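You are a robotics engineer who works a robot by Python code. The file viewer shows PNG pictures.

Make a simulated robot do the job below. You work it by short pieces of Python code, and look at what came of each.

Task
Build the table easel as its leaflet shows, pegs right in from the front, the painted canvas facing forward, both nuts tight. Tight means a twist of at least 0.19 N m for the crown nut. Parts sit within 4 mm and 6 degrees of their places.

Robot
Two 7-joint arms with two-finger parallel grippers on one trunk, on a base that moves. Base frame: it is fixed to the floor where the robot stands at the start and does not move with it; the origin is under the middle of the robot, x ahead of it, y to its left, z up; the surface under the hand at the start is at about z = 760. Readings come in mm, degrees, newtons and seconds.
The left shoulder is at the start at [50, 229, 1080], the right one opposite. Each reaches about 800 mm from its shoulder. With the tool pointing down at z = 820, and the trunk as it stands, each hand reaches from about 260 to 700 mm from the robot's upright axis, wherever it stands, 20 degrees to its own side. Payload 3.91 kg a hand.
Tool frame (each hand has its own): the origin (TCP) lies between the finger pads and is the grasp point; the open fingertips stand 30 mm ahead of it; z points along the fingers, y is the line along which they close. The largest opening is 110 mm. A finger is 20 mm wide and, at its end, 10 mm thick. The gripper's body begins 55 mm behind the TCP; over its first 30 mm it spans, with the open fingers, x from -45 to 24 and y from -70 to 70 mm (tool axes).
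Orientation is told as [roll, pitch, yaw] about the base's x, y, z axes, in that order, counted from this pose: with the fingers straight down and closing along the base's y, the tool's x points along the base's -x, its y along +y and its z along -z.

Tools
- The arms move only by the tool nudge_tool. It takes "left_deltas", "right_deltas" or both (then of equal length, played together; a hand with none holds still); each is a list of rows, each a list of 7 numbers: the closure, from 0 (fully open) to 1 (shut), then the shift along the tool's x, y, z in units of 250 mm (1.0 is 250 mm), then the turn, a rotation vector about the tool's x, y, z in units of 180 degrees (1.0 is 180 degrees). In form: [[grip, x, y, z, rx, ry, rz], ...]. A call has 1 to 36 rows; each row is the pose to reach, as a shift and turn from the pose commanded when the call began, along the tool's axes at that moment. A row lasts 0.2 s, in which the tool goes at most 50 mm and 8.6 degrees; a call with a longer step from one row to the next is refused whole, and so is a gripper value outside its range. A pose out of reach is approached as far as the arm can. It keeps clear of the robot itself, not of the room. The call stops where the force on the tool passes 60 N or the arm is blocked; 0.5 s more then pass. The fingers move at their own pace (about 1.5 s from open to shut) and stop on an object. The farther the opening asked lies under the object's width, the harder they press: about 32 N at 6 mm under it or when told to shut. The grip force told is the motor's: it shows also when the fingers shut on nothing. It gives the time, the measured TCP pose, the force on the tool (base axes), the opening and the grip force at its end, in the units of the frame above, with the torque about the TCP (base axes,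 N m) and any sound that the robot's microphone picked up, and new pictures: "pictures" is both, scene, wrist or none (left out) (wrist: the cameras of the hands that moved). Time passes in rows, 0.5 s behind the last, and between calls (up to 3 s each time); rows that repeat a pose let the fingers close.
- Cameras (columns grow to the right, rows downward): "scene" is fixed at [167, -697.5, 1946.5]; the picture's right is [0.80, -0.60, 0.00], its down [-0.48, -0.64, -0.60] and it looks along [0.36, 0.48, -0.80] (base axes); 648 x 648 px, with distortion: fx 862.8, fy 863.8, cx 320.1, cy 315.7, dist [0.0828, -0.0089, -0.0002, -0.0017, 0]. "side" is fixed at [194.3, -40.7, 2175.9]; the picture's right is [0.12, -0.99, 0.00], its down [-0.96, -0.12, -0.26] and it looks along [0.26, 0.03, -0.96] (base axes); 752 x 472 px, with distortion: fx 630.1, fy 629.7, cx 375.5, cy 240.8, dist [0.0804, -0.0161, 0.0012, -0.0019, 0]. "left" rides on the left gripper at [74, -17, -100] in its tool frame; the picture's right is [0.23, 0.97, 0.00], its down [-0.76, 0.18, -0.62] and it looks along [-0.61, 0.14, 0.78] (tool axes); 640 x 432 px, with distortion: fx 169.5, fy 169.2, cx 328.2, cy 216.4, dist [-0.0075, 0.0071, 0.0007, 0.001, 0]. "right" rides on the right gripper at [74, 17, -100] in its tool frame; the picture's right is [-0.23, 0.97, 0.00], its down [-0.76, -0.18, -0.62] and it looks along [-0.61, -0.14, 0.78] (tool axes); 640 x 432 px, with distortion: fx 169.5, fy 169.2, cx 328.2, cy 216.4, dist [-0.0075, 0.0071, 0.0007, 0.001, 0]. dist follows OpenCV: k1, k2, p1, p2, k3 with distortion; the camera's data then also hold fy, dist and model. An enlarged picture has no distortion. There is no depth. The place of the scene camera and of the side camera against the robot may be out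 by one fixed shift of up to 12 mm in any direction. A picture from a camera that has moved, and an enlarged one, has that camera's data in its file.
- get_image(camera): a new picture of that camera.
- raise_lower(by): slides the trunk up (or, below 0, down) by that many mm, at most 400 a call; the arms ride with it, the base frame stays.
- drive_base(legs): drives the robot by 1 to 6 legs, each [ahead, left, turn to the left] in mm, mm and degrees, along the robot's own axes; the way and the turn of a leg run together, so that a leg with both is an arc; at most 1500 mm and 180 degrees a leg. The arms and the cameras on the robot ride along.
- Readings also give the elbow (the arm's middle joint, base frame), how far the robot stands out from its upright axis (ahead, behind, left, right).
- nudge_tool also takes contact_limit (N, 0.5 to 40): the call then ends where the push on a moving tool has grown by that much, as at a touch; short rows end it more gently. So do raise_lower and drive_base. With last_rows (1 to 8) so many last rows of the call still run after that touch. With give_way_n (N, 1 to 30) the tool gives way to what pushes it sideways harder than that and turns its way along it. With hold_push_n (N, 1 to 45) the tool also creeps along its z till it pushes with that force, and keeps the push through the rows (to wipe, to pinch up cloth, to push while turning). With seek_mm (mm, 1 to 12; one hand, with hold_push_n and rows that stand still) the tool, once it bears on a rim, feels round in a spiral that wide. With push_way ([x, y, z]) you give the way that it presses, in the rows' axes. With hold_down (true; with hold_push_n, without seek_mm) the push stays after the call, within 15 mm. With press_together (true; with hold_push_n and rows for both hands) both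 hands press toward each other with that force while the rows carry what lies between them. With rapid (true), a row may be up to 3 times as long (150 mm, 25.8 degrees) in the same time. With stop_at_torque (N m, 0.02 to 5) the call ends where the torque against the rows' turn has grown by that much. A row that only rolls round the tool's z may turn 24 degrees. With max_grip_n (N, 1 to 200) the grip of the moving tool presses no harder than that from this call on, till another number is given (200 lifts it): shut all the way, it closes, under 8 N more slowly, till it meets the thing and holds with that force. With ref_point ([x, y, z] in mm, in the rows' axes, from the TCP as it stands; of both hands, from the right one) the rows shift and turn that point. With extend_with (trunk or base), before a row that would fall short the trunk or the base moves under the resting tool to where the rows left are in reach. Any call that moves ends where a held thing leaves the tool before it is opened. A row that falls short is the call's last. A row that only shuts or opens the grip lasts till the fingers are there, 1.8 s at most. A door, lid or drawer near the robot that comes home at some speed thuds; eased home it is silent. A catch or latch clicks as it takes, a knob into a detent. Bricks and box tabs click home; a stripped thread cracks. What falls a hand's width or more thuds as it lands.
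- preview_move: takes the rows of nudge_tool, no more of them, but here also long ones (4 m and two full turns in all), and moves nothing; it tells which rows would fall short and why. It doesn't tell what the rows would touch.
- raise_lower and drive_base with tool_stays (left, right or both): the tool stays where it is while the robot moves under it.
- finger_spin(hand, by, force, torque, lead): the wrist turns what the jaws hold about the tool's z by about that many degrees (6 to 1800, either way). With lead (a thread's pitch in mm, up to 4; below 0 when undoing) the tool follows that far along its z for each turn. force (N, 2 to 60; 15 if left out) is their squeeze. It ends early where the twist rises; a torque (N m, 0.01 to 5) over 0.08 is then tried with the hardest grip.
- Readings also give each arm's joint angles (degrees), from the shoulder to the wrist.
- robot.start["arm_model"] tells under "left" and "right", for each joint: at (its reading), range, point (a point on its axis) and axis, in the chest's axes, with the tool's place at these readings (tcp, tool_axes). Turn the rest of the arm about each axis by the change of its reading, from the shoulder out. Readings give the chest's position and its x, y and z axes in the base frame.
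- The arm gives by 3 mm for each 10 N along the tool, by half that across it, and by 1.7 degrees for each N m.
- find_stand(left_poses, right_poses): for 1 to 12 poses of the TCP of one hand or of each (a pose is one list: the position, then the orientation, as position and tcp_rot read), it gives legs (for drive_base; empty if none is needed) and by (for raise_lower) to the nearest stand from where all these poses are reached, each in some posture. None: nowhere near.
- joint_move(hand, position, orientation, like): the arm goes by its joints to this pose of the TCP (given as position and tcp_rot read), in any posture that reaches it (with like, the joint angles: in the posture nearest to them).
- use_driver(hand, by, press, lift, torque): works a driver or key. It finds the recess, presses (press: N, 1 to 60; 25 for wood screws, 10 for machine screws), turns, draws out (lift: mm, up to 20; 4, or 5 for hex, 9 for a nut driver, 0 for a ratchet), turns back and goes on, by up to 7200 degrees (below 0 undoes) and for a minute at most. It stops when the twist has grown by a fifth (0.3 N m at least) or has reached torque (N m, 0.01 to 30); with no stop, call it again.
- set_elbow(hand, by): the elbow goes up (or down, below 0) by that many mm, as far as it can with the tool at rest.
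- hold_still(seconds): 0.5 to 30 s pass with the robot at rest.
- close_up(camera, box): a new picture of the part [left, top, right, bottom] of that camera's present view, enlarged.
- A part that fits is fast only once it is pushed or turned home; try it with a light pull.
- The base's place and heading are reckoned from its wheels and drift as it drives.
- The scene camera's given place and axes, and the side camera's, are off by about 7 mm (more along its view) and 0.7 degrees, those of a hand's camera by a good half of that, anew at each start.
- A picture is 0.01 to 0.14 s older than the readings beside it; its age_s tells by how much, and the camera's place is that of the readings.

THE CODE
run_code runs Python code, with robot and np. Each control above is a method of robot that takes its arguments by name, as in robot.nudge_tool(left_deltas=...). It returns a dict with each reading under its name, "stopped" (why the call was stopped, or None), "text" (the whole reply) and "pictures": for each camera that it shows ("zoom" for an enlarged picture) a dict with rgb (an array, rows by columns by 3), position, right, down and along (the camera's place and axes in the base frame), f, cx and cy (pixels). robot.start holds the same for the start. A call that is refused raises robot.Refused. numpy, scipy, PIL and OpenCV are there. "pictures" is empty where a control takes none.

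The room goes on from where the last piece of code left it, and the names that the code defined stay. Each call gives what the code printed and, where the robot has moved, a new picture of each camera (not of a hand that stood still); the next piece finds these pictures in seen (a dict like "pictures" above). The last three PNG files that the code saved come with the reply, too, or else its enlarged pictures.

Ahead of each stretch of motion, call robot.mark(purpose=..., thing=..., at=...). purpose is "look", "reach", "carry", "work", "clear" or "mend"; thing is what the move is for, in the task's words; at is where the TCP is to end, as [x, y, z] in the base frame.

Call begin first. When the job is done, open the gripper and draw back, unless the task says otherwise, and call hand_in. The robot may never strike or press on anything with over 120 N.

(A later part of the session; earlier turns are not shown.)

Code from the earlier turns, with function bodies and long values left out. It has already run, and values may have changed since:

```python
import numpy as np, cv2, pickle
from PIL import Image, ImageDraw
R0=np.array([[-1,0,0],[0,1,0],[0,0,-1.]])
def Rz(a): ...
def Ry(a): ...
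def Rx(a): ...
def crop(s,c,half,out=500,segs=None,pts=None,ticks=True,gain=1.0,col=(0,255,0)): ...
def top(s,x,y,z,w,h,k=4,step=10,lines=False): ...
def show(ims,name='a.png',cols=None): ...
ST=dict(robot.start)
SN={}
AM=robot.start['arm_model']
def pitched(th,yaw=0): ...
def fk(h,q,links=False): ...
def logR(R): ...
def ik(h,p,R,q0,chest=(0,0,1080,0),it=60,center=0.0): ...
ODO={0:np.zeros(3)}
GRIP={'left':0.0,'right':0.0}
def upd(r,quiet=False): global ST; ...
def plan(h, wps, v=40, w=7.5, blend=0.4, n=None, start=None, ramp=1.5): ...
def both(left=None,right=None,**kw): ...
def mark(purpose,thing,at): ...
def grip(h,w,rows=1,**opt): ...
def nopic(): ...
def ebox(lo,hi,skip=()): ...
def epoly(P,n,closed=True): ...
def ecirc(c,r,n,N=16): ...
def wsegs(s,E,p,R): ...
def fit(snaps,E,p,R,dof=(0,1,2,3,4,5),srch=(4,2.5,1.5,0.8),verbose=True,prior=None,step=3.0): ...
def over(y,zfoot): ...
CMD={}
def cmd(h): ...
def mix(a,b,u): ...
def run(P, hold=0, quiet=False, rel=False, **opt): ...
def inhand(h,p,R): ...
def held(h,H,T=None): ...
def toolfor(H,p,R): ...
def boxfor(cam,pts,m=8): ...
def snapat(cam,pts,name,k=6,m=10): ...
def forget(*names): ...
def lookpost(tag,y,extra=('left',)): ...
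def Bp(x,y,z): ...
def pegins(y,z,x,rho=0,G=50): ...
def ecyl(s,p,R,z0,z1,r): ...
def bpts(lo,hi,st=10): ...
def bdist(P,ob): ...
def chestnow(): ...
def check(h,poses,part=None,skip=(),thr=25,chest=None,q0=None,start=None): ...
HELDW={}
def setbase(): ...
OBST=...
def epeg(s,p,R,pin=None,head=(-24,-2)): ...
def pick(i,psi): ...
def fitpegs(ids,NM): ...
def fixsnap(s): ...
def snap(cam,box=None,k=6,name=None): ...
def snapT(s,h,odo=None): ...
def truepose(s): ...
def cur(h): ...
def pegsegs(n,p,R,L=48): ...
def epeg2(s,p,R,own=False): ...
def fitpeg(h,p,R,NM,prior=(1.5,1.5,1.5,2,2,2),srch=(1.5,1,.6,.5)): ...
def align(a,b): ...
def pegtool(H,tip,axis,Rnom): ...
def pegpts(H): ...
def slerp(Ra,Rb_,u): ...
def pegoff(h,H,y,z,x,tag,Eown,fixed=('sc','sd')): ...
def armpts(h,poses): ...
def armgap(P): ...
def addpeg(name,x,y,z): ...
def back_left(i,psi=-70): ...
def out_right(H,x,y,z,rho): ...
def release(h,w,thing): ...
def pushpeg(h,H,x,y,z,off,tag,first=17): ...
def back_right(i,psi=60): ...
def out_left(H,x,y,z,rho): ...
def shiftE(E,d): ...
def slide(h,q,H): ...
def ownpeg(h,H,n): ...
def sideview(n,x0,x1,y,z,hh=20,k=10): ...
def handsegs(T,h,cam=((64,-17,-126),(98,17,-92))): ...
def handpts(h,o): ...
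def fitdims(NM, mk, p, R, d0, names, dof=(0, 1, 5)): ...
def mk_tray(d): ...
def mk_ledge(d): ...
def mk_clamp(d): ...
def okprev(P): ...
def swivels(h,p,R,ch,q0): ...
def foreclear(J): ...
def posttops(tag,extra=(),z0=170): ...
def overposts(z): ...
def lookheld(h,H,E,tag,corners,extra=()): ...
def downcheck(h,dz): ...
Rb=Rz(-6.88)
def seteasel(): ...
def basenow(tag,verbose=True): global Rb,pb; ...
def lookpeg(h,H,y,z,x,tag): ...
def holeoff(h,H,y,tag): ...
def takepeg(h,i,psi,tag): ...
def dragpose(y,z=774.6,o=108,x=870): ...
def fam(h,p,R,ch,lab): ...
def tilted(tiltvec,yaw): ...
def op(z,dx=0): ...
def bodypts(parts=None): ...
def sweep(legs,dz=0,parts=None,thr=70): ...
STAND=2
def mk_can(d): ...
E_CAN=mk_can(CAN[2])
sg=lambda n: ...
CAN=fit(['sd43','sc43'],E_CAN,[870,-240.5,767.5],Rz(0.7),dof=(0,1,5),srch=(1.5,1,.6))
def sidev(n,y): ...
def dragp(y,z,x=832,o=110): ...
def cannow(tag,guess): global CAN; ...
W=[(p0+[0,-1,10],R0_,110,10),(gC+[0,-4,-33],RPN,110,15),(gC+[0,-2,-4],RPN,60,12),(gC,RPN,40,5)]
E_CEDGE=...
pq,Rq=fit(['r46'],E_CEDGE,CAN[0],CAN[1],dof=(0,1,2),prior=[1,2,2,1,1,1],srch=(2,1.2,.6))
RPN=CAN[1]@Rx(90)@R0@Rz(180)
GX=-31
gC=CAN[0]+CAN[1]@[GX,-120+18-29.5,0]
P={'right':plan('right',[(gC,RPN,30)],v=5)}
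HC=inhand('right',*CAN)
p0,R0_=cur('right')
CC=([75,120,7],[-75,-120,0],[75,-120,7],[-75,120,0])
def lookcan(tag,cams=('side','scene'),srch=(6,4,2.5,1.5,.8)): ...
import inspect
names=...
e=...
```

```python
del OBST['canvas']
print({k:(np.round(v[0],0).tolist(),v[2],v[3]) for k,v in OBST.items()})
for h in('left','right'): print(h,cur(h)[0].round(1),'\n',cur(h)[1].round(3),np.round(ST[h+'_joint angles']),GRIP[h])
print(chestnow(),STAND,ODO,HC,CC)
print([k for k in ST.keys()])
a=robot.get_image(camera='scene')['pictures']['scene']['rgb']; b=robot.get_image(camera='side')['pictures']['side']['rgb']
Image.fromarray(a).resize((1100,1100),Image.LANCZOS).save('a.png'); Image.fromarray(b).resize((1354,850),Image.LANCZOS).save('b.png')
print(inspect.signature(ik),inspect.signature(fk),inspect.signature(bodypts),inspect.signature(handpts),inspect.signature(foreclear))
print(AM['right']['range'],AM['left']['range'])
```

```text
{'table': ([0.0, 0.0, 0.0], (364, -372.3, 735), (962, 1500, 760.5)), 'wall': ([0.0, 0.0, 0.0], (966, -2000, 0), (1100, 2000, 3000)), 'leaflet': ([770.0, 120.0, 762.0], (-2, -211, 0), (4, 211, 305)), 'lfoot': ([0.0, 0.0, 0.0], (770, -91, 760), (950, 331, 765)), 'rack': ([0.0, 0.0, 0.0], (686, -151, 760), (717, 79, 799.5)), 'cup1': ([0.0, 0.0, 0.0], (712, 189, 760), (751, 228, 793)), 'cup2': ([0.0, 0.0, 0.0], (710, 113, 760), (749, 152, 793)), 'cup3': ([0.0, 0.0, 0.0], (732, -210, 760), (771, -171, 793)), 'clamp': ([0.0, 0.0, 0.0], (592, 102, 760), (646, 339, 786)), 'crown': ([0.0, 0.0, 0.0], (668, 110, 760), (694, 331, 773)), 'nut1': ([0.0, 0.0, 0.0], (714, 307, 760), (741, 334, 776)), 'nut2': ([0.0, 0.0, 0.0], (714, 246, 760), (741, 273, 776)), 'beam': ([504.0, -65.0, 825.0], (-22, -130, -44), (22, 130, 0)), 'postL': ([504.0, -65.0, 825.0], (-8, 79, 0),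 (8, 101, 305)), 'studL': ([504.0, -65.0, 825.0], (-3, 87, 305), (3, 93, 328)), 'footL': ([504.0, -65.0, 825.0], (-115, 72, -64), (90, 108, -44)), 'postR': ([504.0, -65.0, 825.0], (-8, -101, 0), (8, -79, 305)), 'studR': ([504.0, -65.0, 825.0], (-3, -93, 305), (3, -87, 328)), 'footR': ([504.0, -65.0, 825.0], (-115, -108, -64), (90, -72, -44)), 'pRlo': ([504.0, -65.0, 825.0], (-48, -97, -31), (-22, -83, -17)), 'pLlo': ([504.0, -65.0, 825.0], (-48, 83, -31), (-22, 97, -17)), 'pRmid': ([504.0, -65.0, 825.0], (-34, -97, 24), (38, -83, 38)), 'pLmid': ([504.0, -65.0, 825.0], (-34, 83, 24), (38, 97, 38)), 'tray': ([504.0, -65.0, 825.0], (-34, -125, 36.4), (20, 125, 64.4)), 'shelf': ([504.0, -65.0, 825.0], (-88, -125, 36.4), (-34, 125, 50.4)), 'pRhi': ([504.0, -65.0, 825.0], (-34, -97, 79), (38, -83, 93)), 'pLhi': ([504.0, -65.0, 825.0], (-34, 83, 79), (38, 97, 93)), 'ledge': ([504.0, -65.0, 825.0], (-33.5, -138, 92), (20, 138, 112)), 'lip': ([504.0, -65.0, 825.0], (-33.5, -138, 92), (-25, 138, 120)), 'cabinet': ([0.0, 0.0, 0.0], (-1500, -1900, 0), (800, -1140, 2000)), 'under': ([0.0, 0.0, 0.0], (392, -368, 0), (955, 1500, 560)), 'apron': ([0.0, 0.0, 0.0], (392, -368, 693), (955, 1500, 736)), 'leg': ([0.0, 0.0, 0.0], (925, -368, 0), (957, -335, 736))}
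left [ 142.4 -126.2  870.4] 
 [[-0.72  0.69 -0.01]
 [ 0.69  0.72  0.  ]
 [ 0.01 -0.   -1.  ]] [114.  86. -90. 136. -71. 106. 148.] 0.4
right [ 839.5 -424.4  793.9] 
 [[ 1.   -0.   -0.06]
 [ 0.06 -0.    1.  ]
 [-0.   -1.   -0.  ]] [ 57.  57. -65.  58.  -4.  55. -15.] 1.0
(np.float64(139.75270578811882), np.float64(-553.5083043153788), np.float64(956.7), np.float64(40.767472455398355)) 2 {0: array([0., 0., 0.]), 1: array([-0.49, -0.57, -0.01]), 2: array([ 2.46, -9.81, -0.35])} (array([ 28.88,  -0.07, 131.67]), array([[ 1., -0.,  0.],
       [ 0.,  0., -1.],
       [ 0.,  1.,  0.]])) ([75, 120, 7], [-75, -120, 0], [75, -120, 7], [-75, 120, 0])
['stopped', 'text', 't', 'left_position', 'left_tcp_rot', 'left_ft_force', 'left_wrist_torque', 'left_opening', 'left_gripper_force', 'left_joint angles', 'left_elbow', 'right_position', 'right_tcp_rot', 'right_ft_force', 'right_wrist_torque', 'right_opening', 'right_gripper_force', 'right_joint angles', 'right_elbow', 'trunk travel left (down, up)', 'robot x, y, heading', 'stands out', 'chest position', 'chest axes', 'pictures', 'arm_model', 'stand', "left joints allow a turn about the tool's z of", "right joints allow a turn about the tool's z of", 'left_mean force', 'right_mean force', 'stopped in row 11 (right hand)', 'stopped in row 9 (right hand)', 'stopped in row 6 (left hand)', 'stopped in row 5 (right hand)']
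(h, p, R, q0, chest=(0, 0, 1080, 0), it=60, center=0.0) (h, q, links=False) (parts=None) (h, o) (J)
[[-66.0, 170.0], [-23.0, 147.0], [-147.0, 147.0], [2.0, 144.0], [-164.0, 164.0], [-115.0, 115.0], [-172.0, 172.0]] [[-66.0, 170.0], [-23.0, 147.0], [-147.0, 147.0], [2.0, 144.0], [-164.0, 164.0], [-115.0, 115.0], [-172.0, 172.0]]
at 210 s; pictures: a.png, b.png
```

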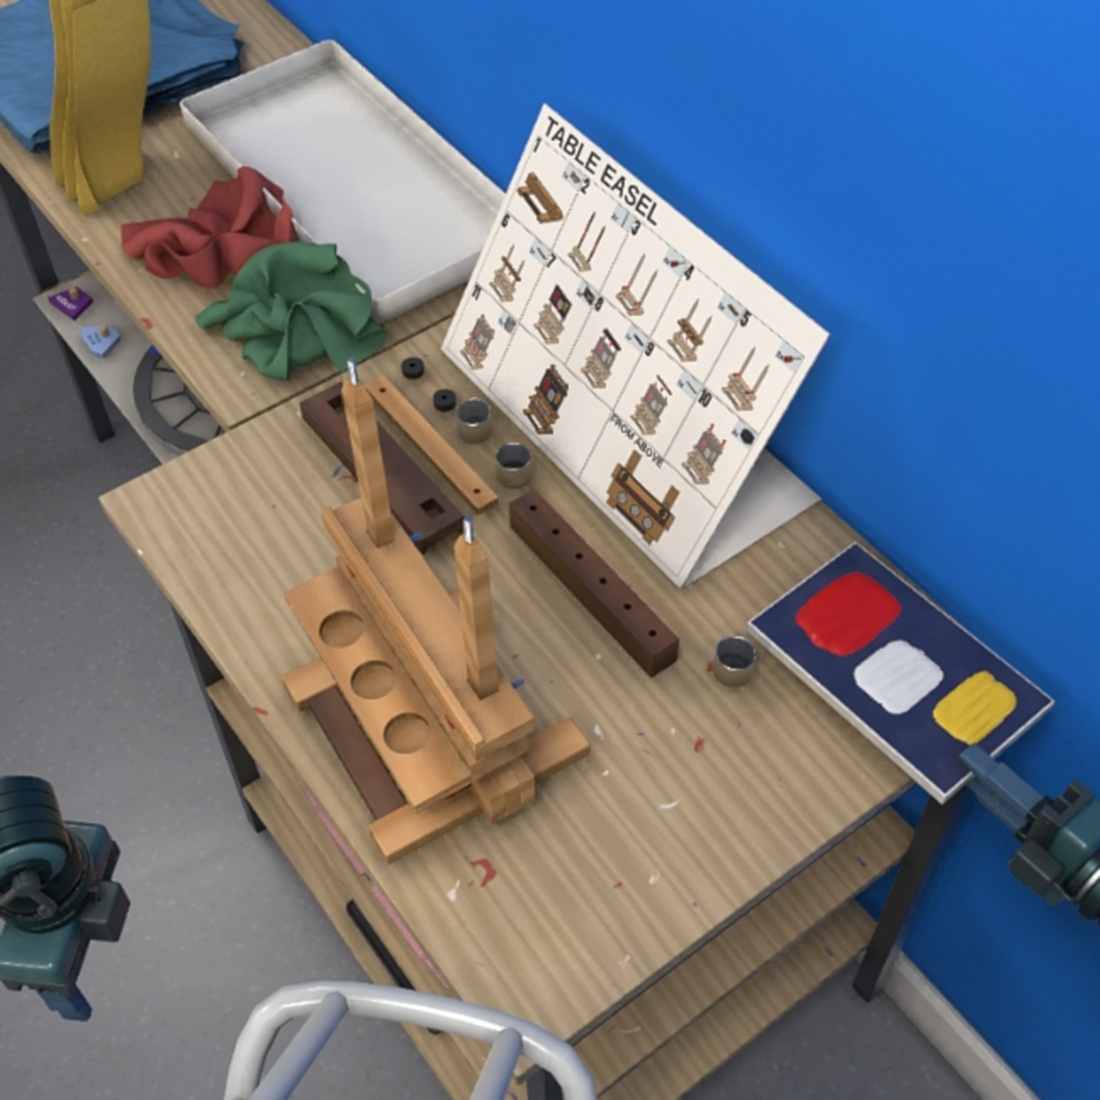

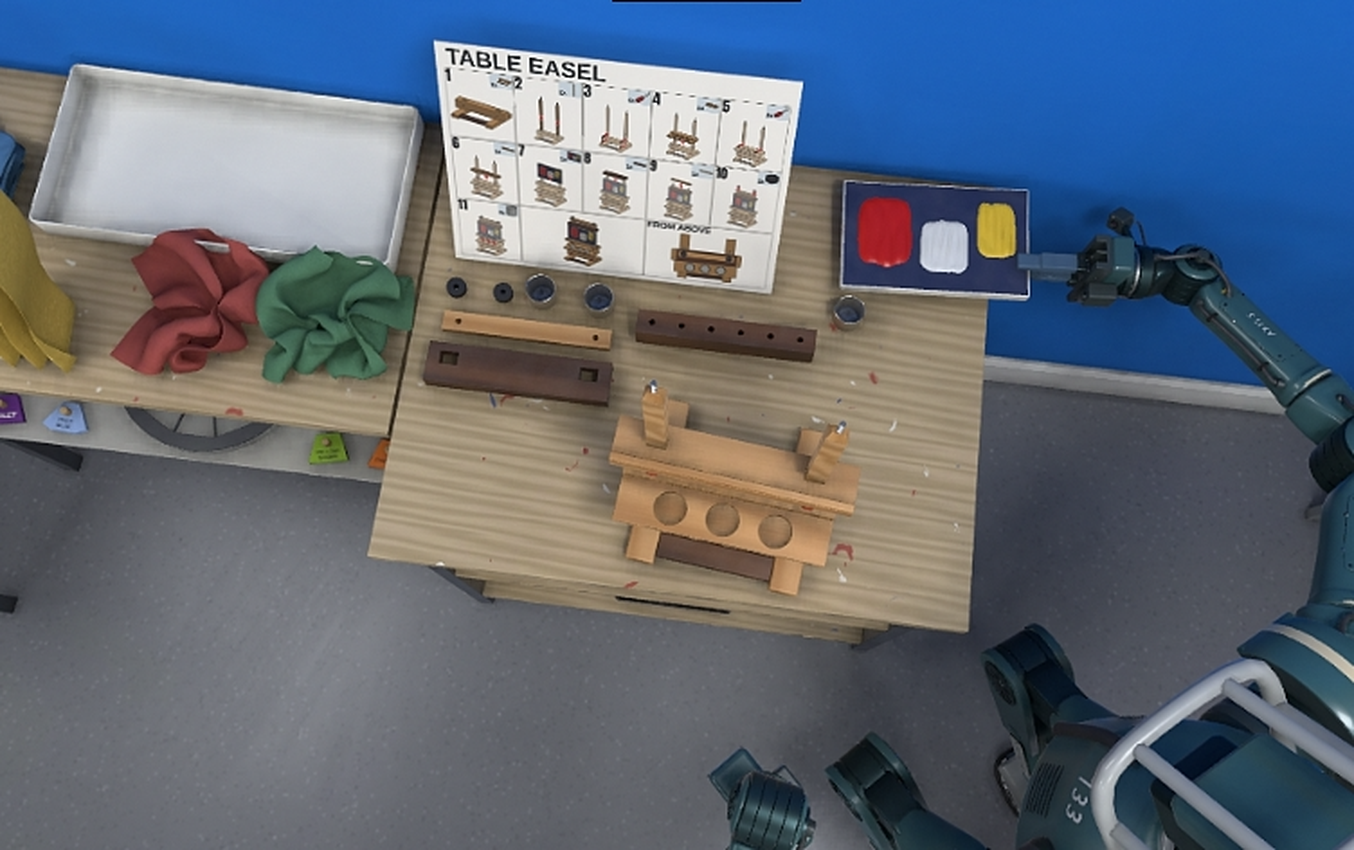

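```python
def reach(h,p,R,ch,n=8,seeds=None):
    rng=np.random.default_rng(0); bq=(-99,None,None)
    for k in range(n):
        q0=np.array([rng.uniform(30,110),rng.uniform(10,70),rng.uniform(-120,-30),rng.uniform(40,120),rng.uniform(-120,0),rng.uniform(30,90),rng.uniform(-160,160)]) if not seeds or k>=len(seeds) else np.array(seeds[k],float)
        q,e,m,J=ik(h,p,R,q0,ch,40,0.1)
        if e<1 and m>bq[0]: bq=(m,q,J)
    return bq
Rcan=Rb@Ry(-90); pcan=Bp(-16,-1.5,187)
Tcan=toolfor(HC,pcan,Rcan); print(Tcan[0].round(1),Tcan[1].round(2))
print(pitched(35,0).round(2))
import time; t0=time.time()
for ch in [(20,-100,1000,0),(110,-100,1000,0),(110,0,1000,0),(110,0,1100,0),(110,-50,1100,0),(110,-50,1200,0),(110,50,1100,0),(60,0,1100,0)]:
    m,q,J=reach('right',*Tcan,ch); print(ch,'canvas',round(m),None if q is None else (q.round(0),J[3].round(0),J[5].round(0)))
print(time.time()-t0)
nopic()
```

```text
[ 475.7 -195.5  982.6] [[-0.   1.   0.1]
 [-0.  -0.1  1. ]
 [ 1.   0.   0. ]]
[[-0.82  0.    0.57]
 [ 0.    1.    0.  ]
 [-0.57  0.   -0.82]]
(20, -100, 1000, 0) canvas 36 (array([ 77.,  60., -77., 108., -10.,  38., -85.]), array([ 237., -589.,  966.]), array([ 458., -385.,  982.]))
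(110, -100, 1000, 0) canvas 16 (array([ 60.,  71., -60., 128., -18.,  31., -77.]), array([ 268., -616.,  948.]), array([ 458., -385.,  982.]))
(110, 0, 1000, 0) canvas 23 (array([ 12.,  65.,  -1., 121., -32.,  57., -63.]), array([ 206., -509.,  873.]), array([ 458., -385.,  982.]))
(110, 0, 1100, 0) canvas 28 (array([  1.,  61.,  -6., 116., -33.,  59., -81.]), array([ 182., -499.,  948.]), array([ 458., -385.,  982.]))
(110, -50, 1100, 0) canvas 23 (array([  7.,  56., -14., 121., -42.,  52., -74.]), array([ 202., -533.,  926.]), array([ 458., -385.,  982.]))
(110, -50, 1200, 0) canvas 34 (array([   9.,   58.,  -33.,  110.,  -31.,   51., -100.]), array([ 204., -537., 1033.]), array([ 458., -385.,  982.]))
(110, 50, 1100, 0) canvas 33 (array([ -6.,  65.,   1., 111., -26.,  66., -86.]), array([ 167., -461.,  970.]), array([ 458., -385.,  982.]))
(60, 0, 1100, 0) canvas 38 (array([ 16.,  55., -15., 106., -37.,  63., -77.]), array([ 177., -481.,  932.]), array([ 458., -385.,  982.]))
0.412919282913208
at 210 s; pictures: z.png
```

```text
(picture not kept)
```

```python
tasks=[('canvas','right',Tcan[0],Tcan[1],(1000,1100)),
('clampPick','left',(620,201,793),pitched(0,270),(957,1050,1150)),
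('clampHi','left',Bp(-6,-20,380),pitched(0,264.4),(1200,1282)),
('crownPick','left',(681,221,793),pitched(0,270),(900,1000,1100)),
('crownHi','left',Bp(0,0,370),pitched(0,264.4),(1200,1282)),
('nut1','left',(727,320,793),pitched(0,0),(900,1000,1100)),
('nut2','left',(727,259,793),pitched(0,0),(900,1000,1100)),
('nutL','left',Bp(0,90,360),pitched(0,0),(1200,1282)),
('nutR','left',Bp(0,-90,360),pitched(0,0),(1200,1282)),
('cup1','left',(732,208,793),pitched(35,0),(1000,1100)),
('cup3','right',(752,-190,793),pitched(35,0),(1000,1100)),
('recL','left',Bp(-68,62,85),pitched(35,-5.6),(1000,1100,1200)),
('recM','left',Bp(-68,0,85),pitched(35,-5.6),(1000,1100,1200)),
('recR','right',Bp(-68,-62,85),pitched(35,-5.6),(1000,1100,1200))]
for st in[(110,0),(110,-50),(60,0),(60,-40),(20,0)]:
    print('STAND',st)
    for nm,h,p,R,zs in tasks:
        o=[]
        for z in zs:
            m,q,J=reach(h,np.array(p,float),R,(st[0],st[1],z,0),n=5); o.append((z,round(m),None if q is None else int(q[3])))
        print('  ',nm,o)
nopic()
```

```text
STAND (110, 0)
   canvas [(1000, 23, 120), (1100, 28, 116)]
   clampPick [(957, 17, 89), (1050, 21, 88), (1150, 31, 80)]
   clampHi [(1200, 15, 78), (1282, 14, 86)]
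   crownPick [(900, 17, 68), (1000, 19, 70), (1100, 27, 65)]
   crownHi [(1200, 17, 81), (1282, 16, 88)]
   nut1 [(900, 6, 44), (1000, 7, 47), (1100, 4, 40)]
   nut2 [(900, 14, 47), (1000, 14, 50), (1100, 12, 44)]
   nutL [(1200, 15, 94), (1282, 17, 101)]
   nutR [(1200, 9, 64), (1282, 10, 71)]
   cup1 [(1000, 40, 88), (1100, 32, 81)]
   cup3 [(1000, 41, 81), (1100, 34, 75)]
   recL [(1000, 12, 132), (1100, 11, 133), (1200, 17, 127)]
   recM [(1000, 18, 122), (1100, 18, 123), (1200, 20, 117)]
   recR [(1000, -99, None), (1100, -99, None), (1200, 3, 140)]
STAND (110, -50)
   canvas [(1000, 19, 125), (1100, 23, 120)]
   clampPick [(957, 16, 89), (1050, 21, 88), (1150, 31, 80)]
   clampHi [(1200, 22, 87), (1282, 18, 95)]
   crownPick [(900, 17, 67), (1000, 18, 69), (1100, 27, 65)]
   crownHi [(1200, 20, 89), (1282, 17, 97)]
   nut1 [(900, -99, None), (1000, -99, None), (1100, -99, None)]
   nut2 [(900, 7, 45), (1000, 8, 48), (1100, 6, 41)]
   nutL [(1200, 15, 99), (1282, 17, 106)]
   nutR [(1200, 16, 76), (1282, 19, 83)]
   cup1 [(1000, 40, 87), (1100, 34, 81)]
   cup3 [(1000, 40, 79), (1100, 33, 73)]
   recL [(1000, 4, 139), (1100, 3, 140), (1200, 10, 134)]
   recM [(1000, 13, 131), (1100, 12, 132), (1200, 18, 126)]
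   recR [(1000, 3, 140), (1100, 2, 141), (1200, 9, 135)]
STAND (60, 0)
   canvas [(1000, 34, 110), (1100, 38, 106)]
   clampPick [(957, 17, 73), (1050, 22, 72), (1150, 32, 64)]
   clampHi [(1200, 16, 65), (1282, 14, 74)]
   crownPick [(900, 18, 46), (1000, 20, 49), (1100, 29, 42)]
   crownHi [(1200, 16, 69), (1282, 15, 77)]
   nut1 [(900, -99, None), (1000, -99, None), (1100, -99, None)]
   nut2 [(900, -99, None), (1000, -99, None), (1100, -99, None)]
   nutL [(1200, 15, 82), (1282, 17, 89)]
   nutR [(1200, 5, 49), (1282, 8, 58)]
   cup1 [(1000, 38, 72), (1100, 38, 65)]
   cup3 [(1000, 36, 64), (1100, 38, 56)]
   recL [(1000, 19, 125), (1100, 18, 126), (1200, 19, 120)]
   recM [(1000, 20, 115), (1100, 22, 116), (1200, 23, 111)]
   recR [(1000, 5, 138), (1100, 4, 140), (1200, 11, 133)]
STAND (60, -40)
   canvas [(1000, 30, 113), (1100, 35, 109)]
   clampPick [(957, 17, 74), (1050, 22, 72), (1150, 32, 64)]
   clampHi [(1200, 19, 73), (1282, 18, 82)]
   crownPick [(900, 18, 45), (1000, 20, 48), (1100, 29, 42)]
   crownHi [(1200, 20, 76), (1282, 17, 84)]
   nut1 [(900, -99, None), (1000, -99, None), (1100, -99, None)]
   nut2 [(900, -99, None), (1000, -99, None), (1100, -99, None)]
   nutL [(1200, 15, 87), (1282, 17, 94)]
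   nutR [(1200, 14, 61), (1282, 16, 69)]
   cup1 [(1000, 33, 72), (1100, 36, 65)]
   cup3 [(1000, 40, 62), (1100, 40, 54)]
   recL [(1000, 13, 130), (1100, 12, 131), (1200, 16, 125)]
   recM [(1000, 19, 122), (1100, 20, 123), (1200, 20, 118)]
   recR [(1000, 10, 134), (1100, 8, 135), (1200, 15, 129)]
STAND (20, 0)
   canvas [(1000, 43, 101), (1100, 47, 97)]
   clampPick [(957, 17, 58), (1050, 23, 57), (1150, 34, 46)]
   clampHi [(1200, 14, 53), (1282, 15, 63)]
   crownPick [(900, -99, None), (1000, 10, 11), (1100, -99, None)]
   crownHi [(1200, 14, 56), (1282, 15, 65)]
   nut1 [(900, -99, None), (1000, -99, None), (1100, -99, None)]
   nut2 [(900, -99, None), (1000, -99, None), (1100, -99, None)]
   nutL [(1200, 15, 71), (1282, 17, 78)]
   nutR [(1200, -99, None), (1282, 4, 44)]
   cup1 [(1000, 29, 56), (1100, 30, 47)]
   cup3 [(1000, 25, 46), (1100, 23, 34)]
   recL [(1000, 22, 118), (1100, 25, 119), (1200, 20, 114)]
   recM [(1000, 22, 109), (1100, 26, 110), (1200, 25, 105)]
   recR [(1000, 12, 131), (1100, 11, 132), (1200, 17, 126)]
at 210 s; pictures: z.png
```

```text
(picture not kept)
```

```python
print(ST['right_gripper_force'],ST['right_opening'],ST['stands out'],ST['trunk travel left (down, up)'])
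def boxpts(lo,hi,step=12):
    ax=[np.linspace(a,b,max(2,int((b-a)/step)+2)) for a,b in zip(lo,hi)]
    G=np.array(np.meshgrid(*ax)).reshape(3,-1).T
    on=np.zeros(len(G),bool)
    for i in range(3): on|=np.isclose(G[:,i],lo[i])|np.isclose(G[:,i],hi[i])
    return G[on]
CANP=boxpts((-75,-120,-7),(75,120,7),20)@HC[1].T+HC[0]
pc,Rc=held('right',HC); print(pc.round(1))
w1=toolfor(HC,np.array([835,-345,822.]),Rz(5)@Ry(-30))
w2=toolfor(HC,np.array([765,-370,862.]),Rz(10)@Ry(-90))
P=both(right=[(w1[0],w1[1],None,22),(w2[0],w2[1],None,22)],w=5) if False else None
try:
    PP=plan('right',[(w1[0],w1[1],0,22),(w2[0],w2[1],0,22)],w=5.5)
    print(len(PP),PP[0],PP[-1])
except Exception as e:
    import traceback; traceback.print_exc()
nopic()
```

```text
32.2 13.5 [641.0, 295.0, 599.0, 562.0] [-177.0, 326.0]
[ 861.  -291.3  793.6]
18 (array([ 838.36, -427.61,  794.69]), array([[ 1.  ,  0.03, -0.06],
       [ 0.06,  0.  ,  1.  ],
       [ 0.03, -1.  , -0.  ]]), np.float64(1.0)) (array([ 788.14, -499.51,  832.61]), array([[ 0.  ,  0.98, -0.18],
       [-0.  ,  0.18,  0.98],
       [ 1.  ,  0.  ,  0.  ]]), np.float64(1.0))
at 210 s; pictures: z.png
```

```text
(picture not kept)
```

```python
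check('right',PP,CANP,thr=40); okprev({'right':PP})
for i,(p,R,g) in enumerate(PP):
    W=p+CANP@R.T
    if i%3==0: print(i,W[:,2].min().round(),W[:,0].max().round(),bdist(W,OBST['cup3']).min().round())
nopic()
```

```text
right 18 rows; ik margin 54 err 0.0 q [ 39.  71. -45.  74.  -9.  61. -99.] el [ 579. -858.  877.] {'part/cup3': (-2, 3), 'part/table': (17, 7), 'cam/wall': (21, 0), 'part/wall': (24, 0), 'fing/table': (28, 0)}
0 786.0 942.0 7.0
3 781.0 929.0 -2.0
6 778.0 908.0 20.0
9 776.0 880.0 27.0
12 778.0 846.0 33.0
15 784.0 809.0 39.0
at 210 s; pictures: scene, side, z.png
```

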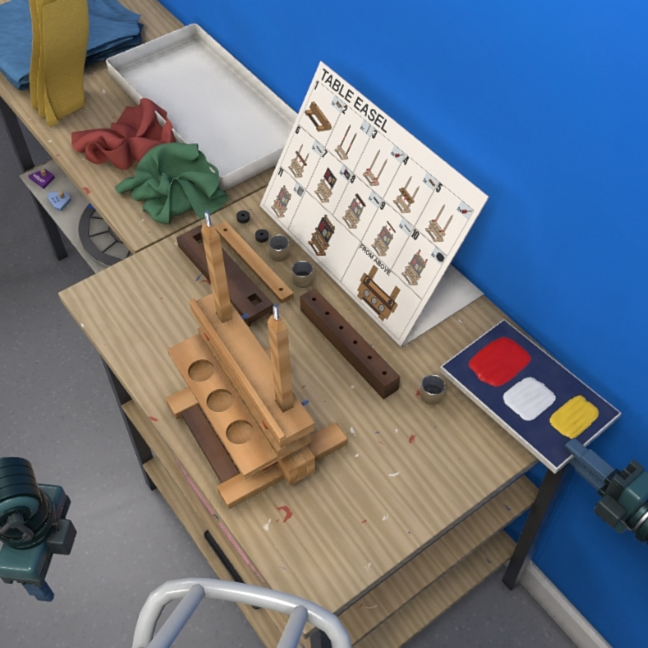

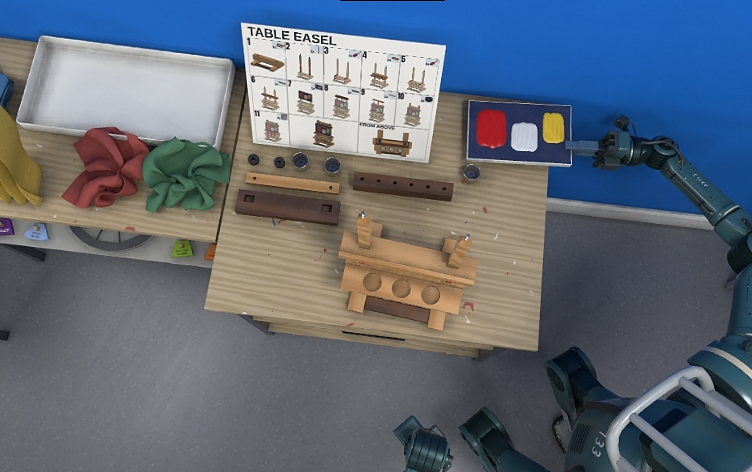

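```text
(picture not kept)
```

```python
w1=toolfor(HC,np.array([859,-350,815.]),Rz(4)@Ry(-12))
w2=toolfor(HC,np.array([765,-372,864.]),Rz(10)@Ry(-90))
PP=plan('right',[(w1[0],w1[1],0,22),(w2[0],w2[1],0,22)],w=5.5)
check('right',PP,CANP,thr=40); okprev({'right':PP})
d=[bdist(p+CANP@R.T,OBST['cup3']).min() for p,R,g in PP]; print(np.round(d))
assert min(d)>8
mark('carry','canvas',w2[0]); run({'right':PP})
p,R=lookcan('70')
```

```text
right 19 rows; ik margin 53 err 0.0 q [ 40.  71. -45.  75.  -8.  62. -99.] el [ 578. -860.  879.] {'part/cup3': (8, 2), 'cam/wall': (19, 1), 'part/wall': (23, 1), 'part/table': (24, 13), 'fing/table': (29, 0)}
[ 8.  8. 14. 26. 28. 29. 30. 31. 33. 34. 35. 36. 37. 38. 39. 40. 41. 42. 43.]
Traceback (most recent call last):
  File "code102", line 6, in <module>
    assert min(d)>8
           ^^^^^^^^
AssertionError
at 210 s; pictures: scene, side
```

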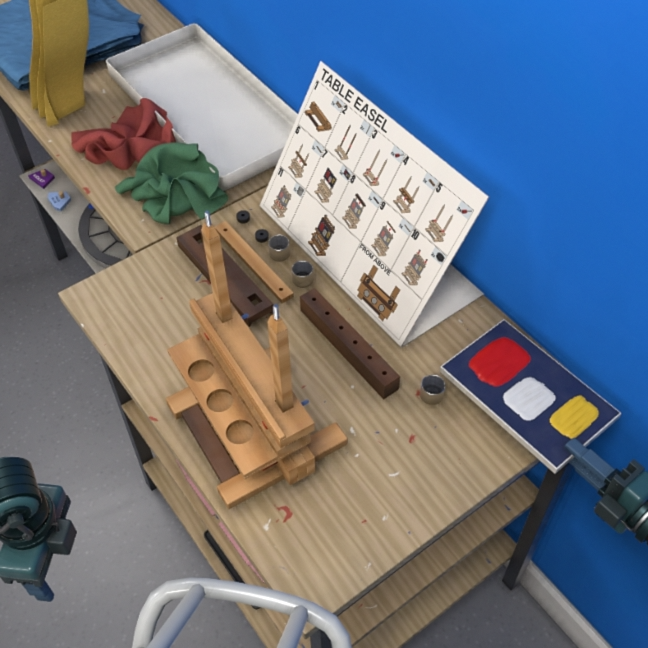

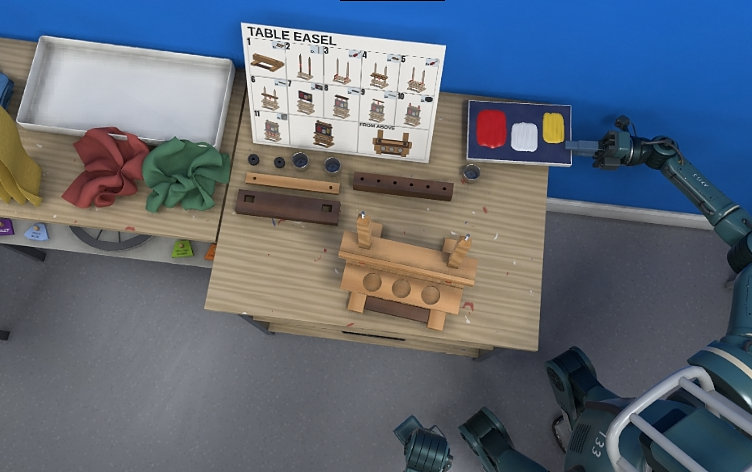

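```python
mark('carry','canvas',w2[0]); run({'right':PP})
p,R=lookcan('70')
```

```text
t 214.2 stopped: None
 l p [ 142.3 -126.2  870.4] rpy [ -0.1   0.3 -43.9] F [-0.2, 0.1, 0.1] T [-0.03, 0.02, 0.0] open 66.7 g 0.0 q [114, 86, -90, 135, -71, 106, 148] el [-147, -80, 975]
 r p [ 791.  -501.7  834. ] rpy [-148.2   89.7  131.8] F [-0.2, 0.4, -2.4] T [-0.19, -0.05, 0.01] open 13.5 g 31.9 q [41, 72, -47, 74, -7, 62, -99] el [583, -848, 881]
 chest [140.0, -546.1, 956.4] {"right joints allow a turn about the tool's z of": [280.0, -100.0]}
 right rows 19 miss [ 2.8 -0.2 -0.6] rot [ 0.   0.2 -0.1]
fit p [ 767.86 -371.83  864.29] eul [ -4.35 -89.73  14.19] {'sd70': (248, 0.03), 'sc70': (241, 0.01)}
change in hand [0.82 0.34 0.35] [-0.01  0.11  0.05]
at 214 s; pictures: scene, right, side, a.png
```

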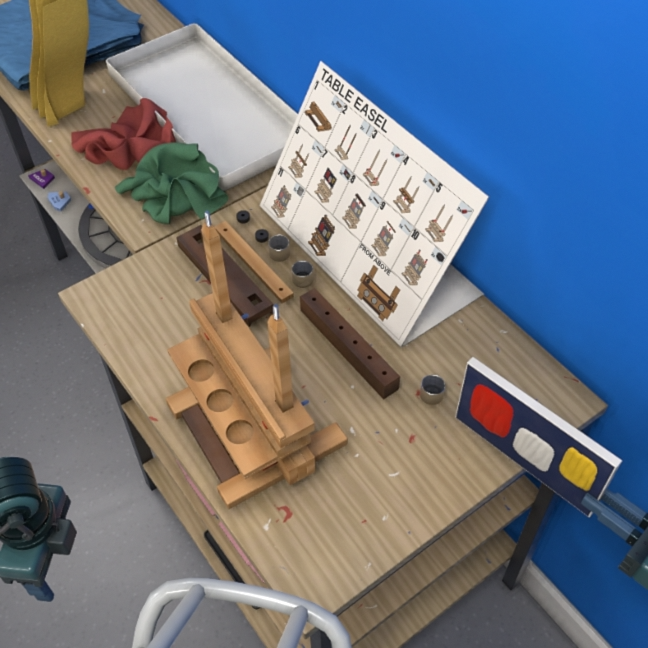

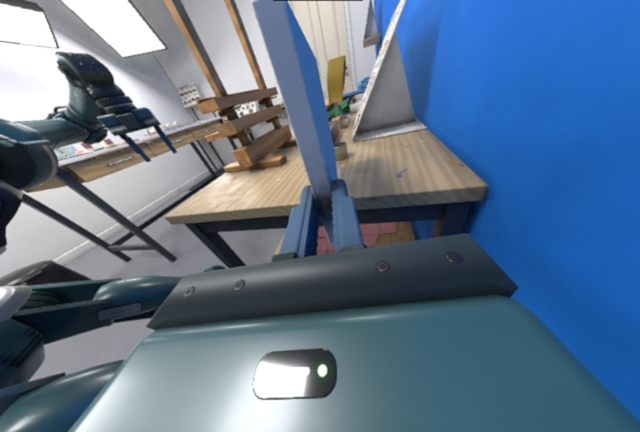

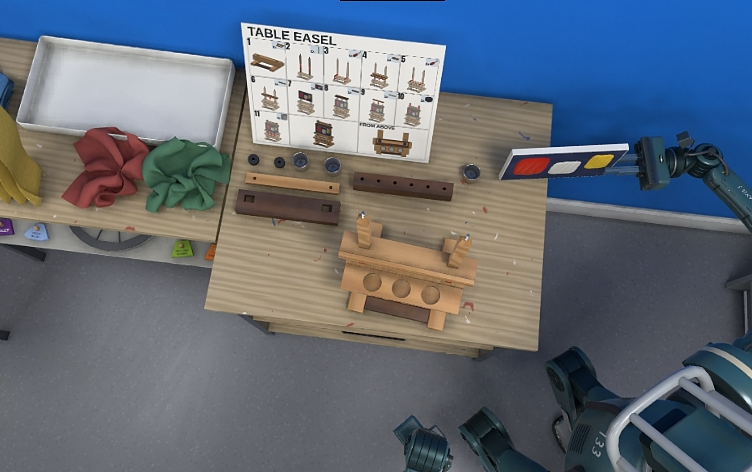

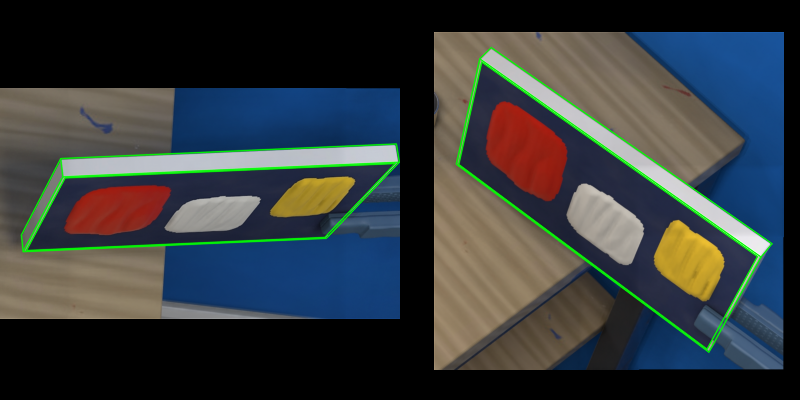

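```python
ch=chestnow(); print(ch,ST['robot x, y, heading'])
GOAL=np.array([108.,0,0])
Tpre=toolfor(HC,Bp(-70,-6,215),Rcan)
def fromgoal(T,ch): return (np.array([ch[0],ch[1],0])+Rz(ch[3])@(T[0]-GOAL),Rz(ch[3])@T[1])
Tc=fromgoal(Tpre,ch); print(Tc[0].round(),Tc[1].round(2))
DZ=130
p0,R0_=cur('right'); st=(p0+[0,0,DZ],R0_)
PP=plan('right',[(Tc[0],Tc[1],0,28)],w=5,start=st+(1.0,)) if False else None
try:
    PP=plan('right',[(Tc[0],Tc[1],0,28)],w=5,start=st)
except Exception as e:
    print(e); PP=plan('right',[(Tc[0],Tc[1],0,28)],w=5,start=st+(1.0,))
print(PP[0][0])
check('right',PP,CANP,thr=90,chest=(ch[0],ch[1],ch[2]+DZ,ch[3]),start=st)
print(bodypts()[1].keys())
print({k:(v[0].shape,v[1]) for k,v in bodypts()[1].items()})
nopic()
```

```text
(np.float64(139.7533138314002), np.float64(-553.4083061639791), np.float64(956.4), np.float64(40.767472455398355)) [138.7, -543.6, 41.4]
[ 504. -496. 1011.] [[ 0.    0.82 -0.58]
 [-0.    0.58  0.82]
 [ 1.    0.    0.  ]]
[ 781.96 -501.5   965.47]
right 12 rows; ik margin 15 err 0.0 q [  28.   95.  -48.  129.    7.   50. -114.] el [ 534. -925. 1104.] {'part/ledge': (65, 6), 'part/lip': (74, 7)}
dict_keys(['left hand', 'left arm', 'right hand', 'right arm', 'knees'])
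{'left hand': ((790, 3), 0), 'left arm': ((20, 3), 60), 'right hand': ((790, 3), 0), 'right arm': ((20, 3), 60), 'knees': ((12, 3), 0)}
at 214 s; pictures: z.png
```

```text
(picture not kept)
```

```python
Tpre=toolfor(HC,Bp(-62,-35,215),Rcan); Tc=fromgoal(Tpre,ch)
mark('carry','canvas',Tc[0])
upd(robot.raise_lower(by=DZ),True); CMD.clear()
PP=plan('right',[(Tc[0],Tc[1],0,28)],w=5)
check('right',PP,CANP,thr=60); okprev({'right':PP})
run({'right':PP})
p,R=lookcan('71')
def arcpose(c,a,f,l,t,u):
    th=np.radians(t*u); s,k=(1,0) if abs(th)<1e-6 else (np.sin(th)/th,(1-np.cos(th))/th)
    return c+Rz(a)@(u*np.array([s*f-k*l,s*l+k*f,0])),a+t*u
def sweep2(legs,parts=None,thr=90):
    ch,G=bodypts()
    for h,pts in (parts or {}).items(): G[h+' part']=(cur(h)[0]+pts@cur(h)[1].T,0)
    c=np.array([ch[0],ch[1],0]); a=ch[3]; c0,a0=c.copy(),a; out={}
    for li,(f,l,t) in enumerate(legs):
        for u in np.linspace(0,1,21):
            cc,aa=arcpose(c,a,f,l,t,u); D=Rz(aa-a0)
            for k,(Pp,rr) in G.items():
                W=(Pp-c0)@D.T+cc
                for on,ob in OBST.items():
                    d=bdist(W,ob).min()-rr
                    if d<thr and d<out.get((k,on),(999,))[0]: out[(k,on)]=(round(d),li,round(u,2))
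        c,a=cc,aa; print('ends',c.round(),round(a,1))
    print({f'{k}/{o}':v for (k,o),v in out.items()})
sweep2([[0,350,-41],[88,232,0]],{'right':CANP}); print(ST['stands out'])
```

```text
right 12 rows; ik margin 20 err 0.0 q [  29.   98.  -50.  124.    9.   57. -115.] el [ 528. -928. 1119.] {}
t 219.1 stopped: None
 l p [ 142.6 -127.6 1000.6] rpy [ -0.1   0.3 -43.9] F [-0.9, 0.9, 0.1] T [0.01, -0.02, -0.01] open 66.7 g 0.0 q [114, 86, -90, 136, -71, 105, 148] el [-146, -80, 1109]
 r p [ 526.7 -515.9 1013. ] rpy [171.   89.8 116.3] F [0.0, -0.1, -1.2] T [-0.15, -0.14, -0.01] open 13.5 g 31.6 q [27, 98, -48, 124, 9, 57, -115] el [529, -918, 1118]
 chest [139.7, -545.0, 1088.8] {"right joints allow a turn about the tool's z of": [330.0, -60.0]}
 right rows 12 miss [-0.9 -0.5  2.4] rot [-0.  -0.  -0.1]
fit p [ 451.29 -407.46 1042.83] eul [-43.62 -89.84  78.85] {'sc71': (238, 0.01)}
change in hand [ 0.5   0.47 -1.08] [0.08 0.15 0.08]
ends [  21. -231.    0.] -0.2
ends [110.   1.   0.] -0.2
{'right part/ledge': (37, 1, np.float64(1.0)), 'right part/lip': (30, 1, np.float64(1.0)), 'right part/pRhi': (54, 1, np.float64(1.0)), 'right part/postR': (47, 1, np.float64(1.0)), 'right part/studR': (54, 1, np.float64(1.0)), 'knees/under': (56, 1, np.float64(1.0)), 'right part/tray': (80, 1, np.float64(1.0)), 'right hand/lip': (59, 1, np.float64(1.0)), 'right part/postL': (46, 1, np.float64(1.0)), 'right part/pLhi': (53, 1, np.float64(1.0)), 'right hand/ledge': (67, 1, np.float64(1.0)), 'right part/studL': (53, 1, np.float64(1.0)), 'right hand/postR': (52, 1, np.float64(1.0))}
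[368.0, 295.0, 599.0, 601.0]
at 219 s; pictures: scene, right, left, side, a.png
```

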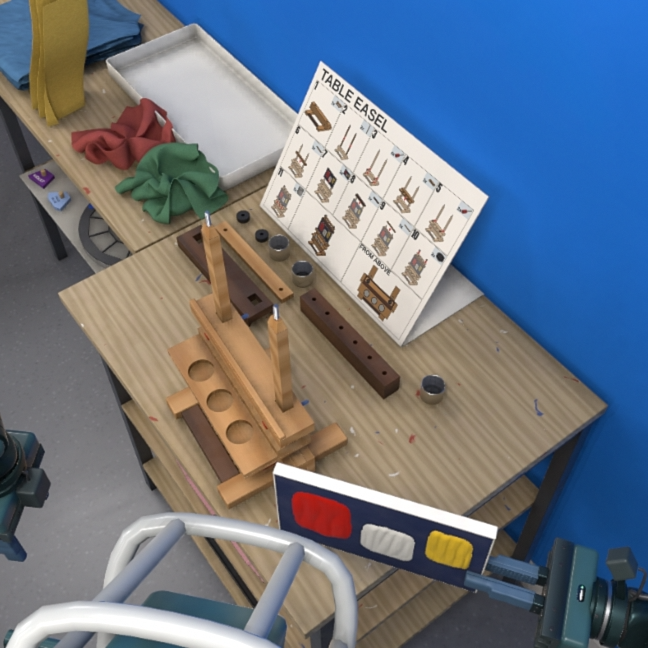

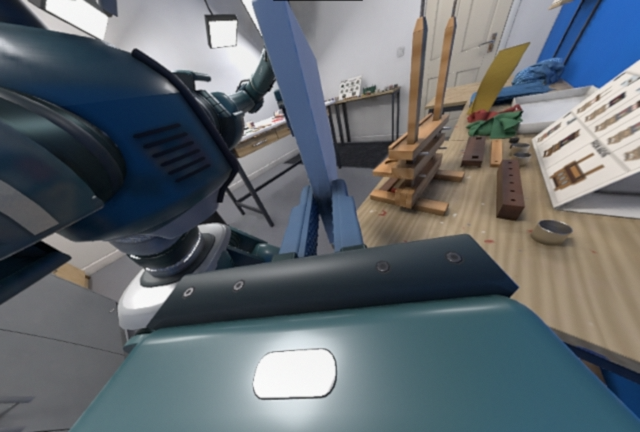

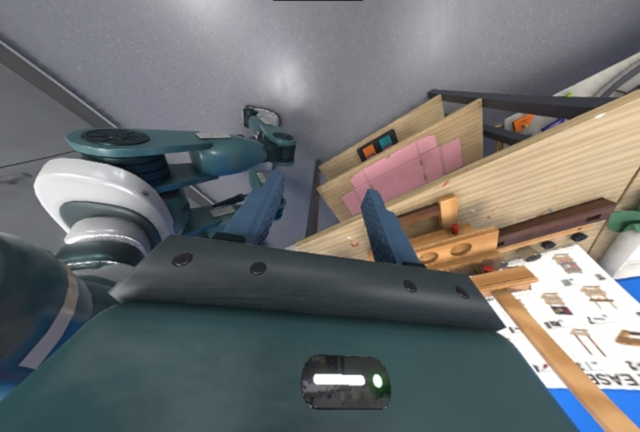

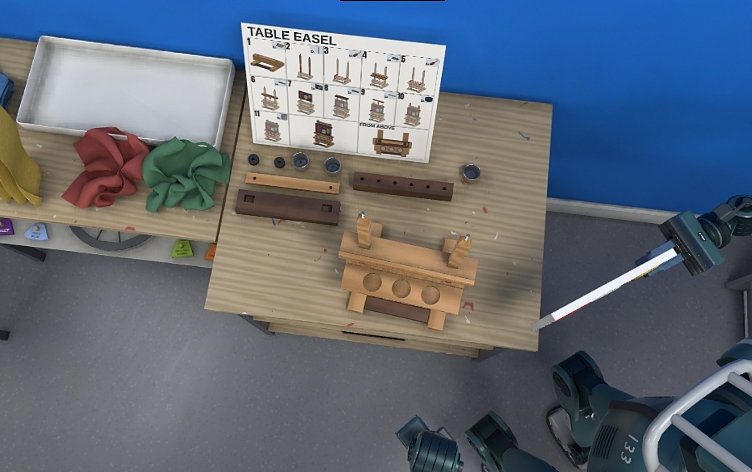

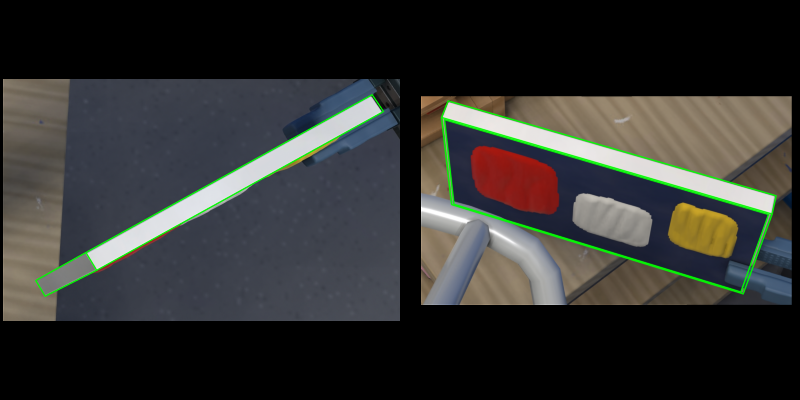

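```python
mark('carry','canvas',Tpre[0])
r=robot.drive_base(legs=[[0,350,-41]]); upd(r,True); CMD.clear()
print(r['stopped'],ST['robot x, y, heading'],chestnow())
ODO[3]=ODO[2].copy(); STAND=3
pts=[Bp(-90,130,0),Bp(40,-130,0)]
p,R=lookcan('72',srch=(14,10,6,4,2.5,1.5,.8))
```

```text
None [22.4, -220.9, -1.4] (np.float64(20.910406090109948), np.float64(-231.17973312987456), np.float64(1088.9), np.float64(-1.4771918620411273))
fit p [ 350.4  -323.53 1042.46] eul [-13.95 -89.85   7.74] {'sd72': (247, 0.1), 'sc72': (234, 0.11)}
change in hand [-0.37 10.97 -0.42] [0.84 0.16 0.01]
at 223 s; pictures: scene, right, left, side, a.png
```

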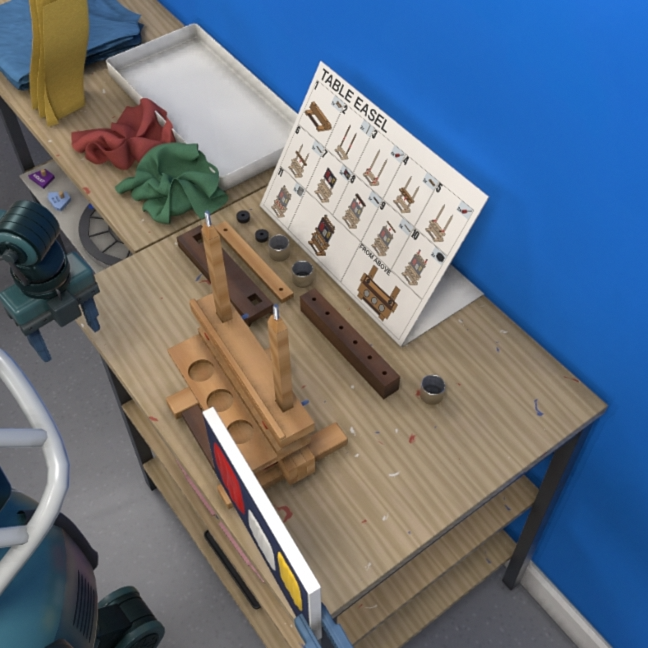

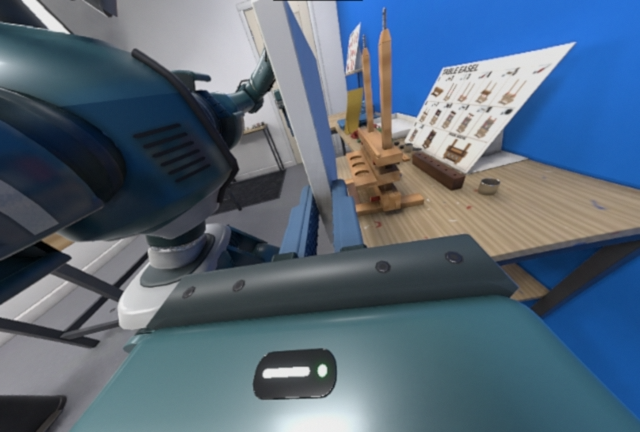

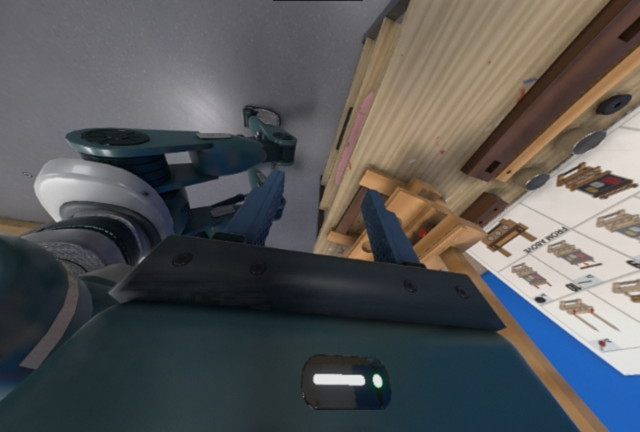

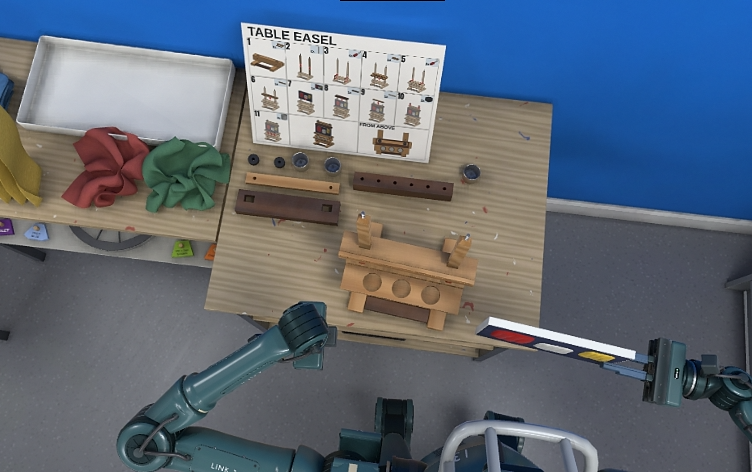

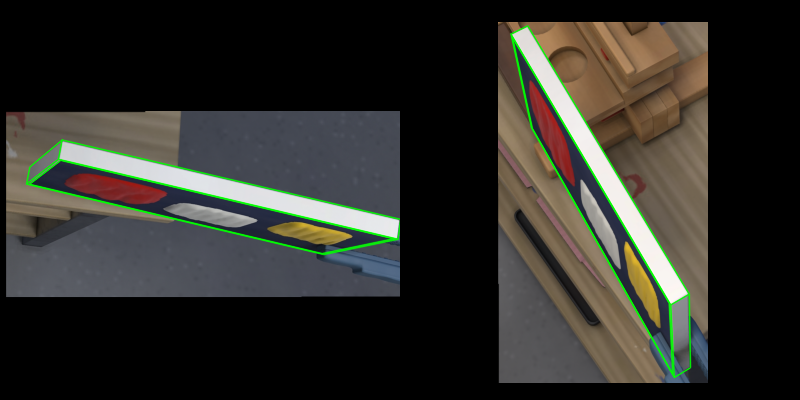

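```python
r=robot.drive_base(legs=[[83,226,0]]); upd(r,True); CMD.clear()
print(r['stopped'],ST['robot x, y, heading'],chestnow(),ST['stands out'])
for h in('left','right'):
    snap(h,None,1,h[0]+'73') if False else None
print([ (k,SN[k]['cam'] if isinstance(SN[k],dict) and 'cam' in SN[k] else None) for k in list(SN)[-30:]])
print({k:(type(v),getattr(v,'shape',None)) for k,v in SN[[k for k in SN if k[0]=='r'][-1]].items()})
p,R=lookcan('73',srch=(14,10,6,4,2.5,1.5,.8))
```

```text
stopped in leg 1: the robot was blocked (the scanner: something stands in the base's way); the commanded pose is now the measured one [99.3, -22.4, -1.1] (np.float64(101.73961420581095), np.float64(-29.26747714874623), np.float64(1087.3), np.float64(-1.4943772600578948)) [368.0, 295.0, 599.0, 601.0]
[('sd39', None), ('sc39', None), ('sd40', None), ('sc40', None), ('r40', None), ('r41', None), ('l41', None), ('sd41', None), ('sc41', None), ('r42', None), ('sd43', None), ('sc43', None), ('r43', None), ('sd44', None), ('sc44', None), ('sd45', None), ('sc45', None), ('r46', None), ('sd46', None), ('sc46', None), ('sd47', None), ('sc47', None), ('sd48', None), ('sc48', None), ('sd70', None), ('sc70', None), ('sd71', None), ('sc71', None), ('sd72', None), ('sc72', None)]
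Traceback (most recent call last):
  File "code107", line 6, in <module>
    print({k:(type(v),getattr(v,'shape',None)) for k,v in SN[[k for k in SN if k[0]=='r'][-1]].items()})
                                                          ^^^^^^^^^^^^^^^^^^^^^^^^^^^^^^^^^^^^^^^^^^
AttributeError: 'Snap' object has no attribute 'items'
at 230 s; pictures: scene, right, left, side
```

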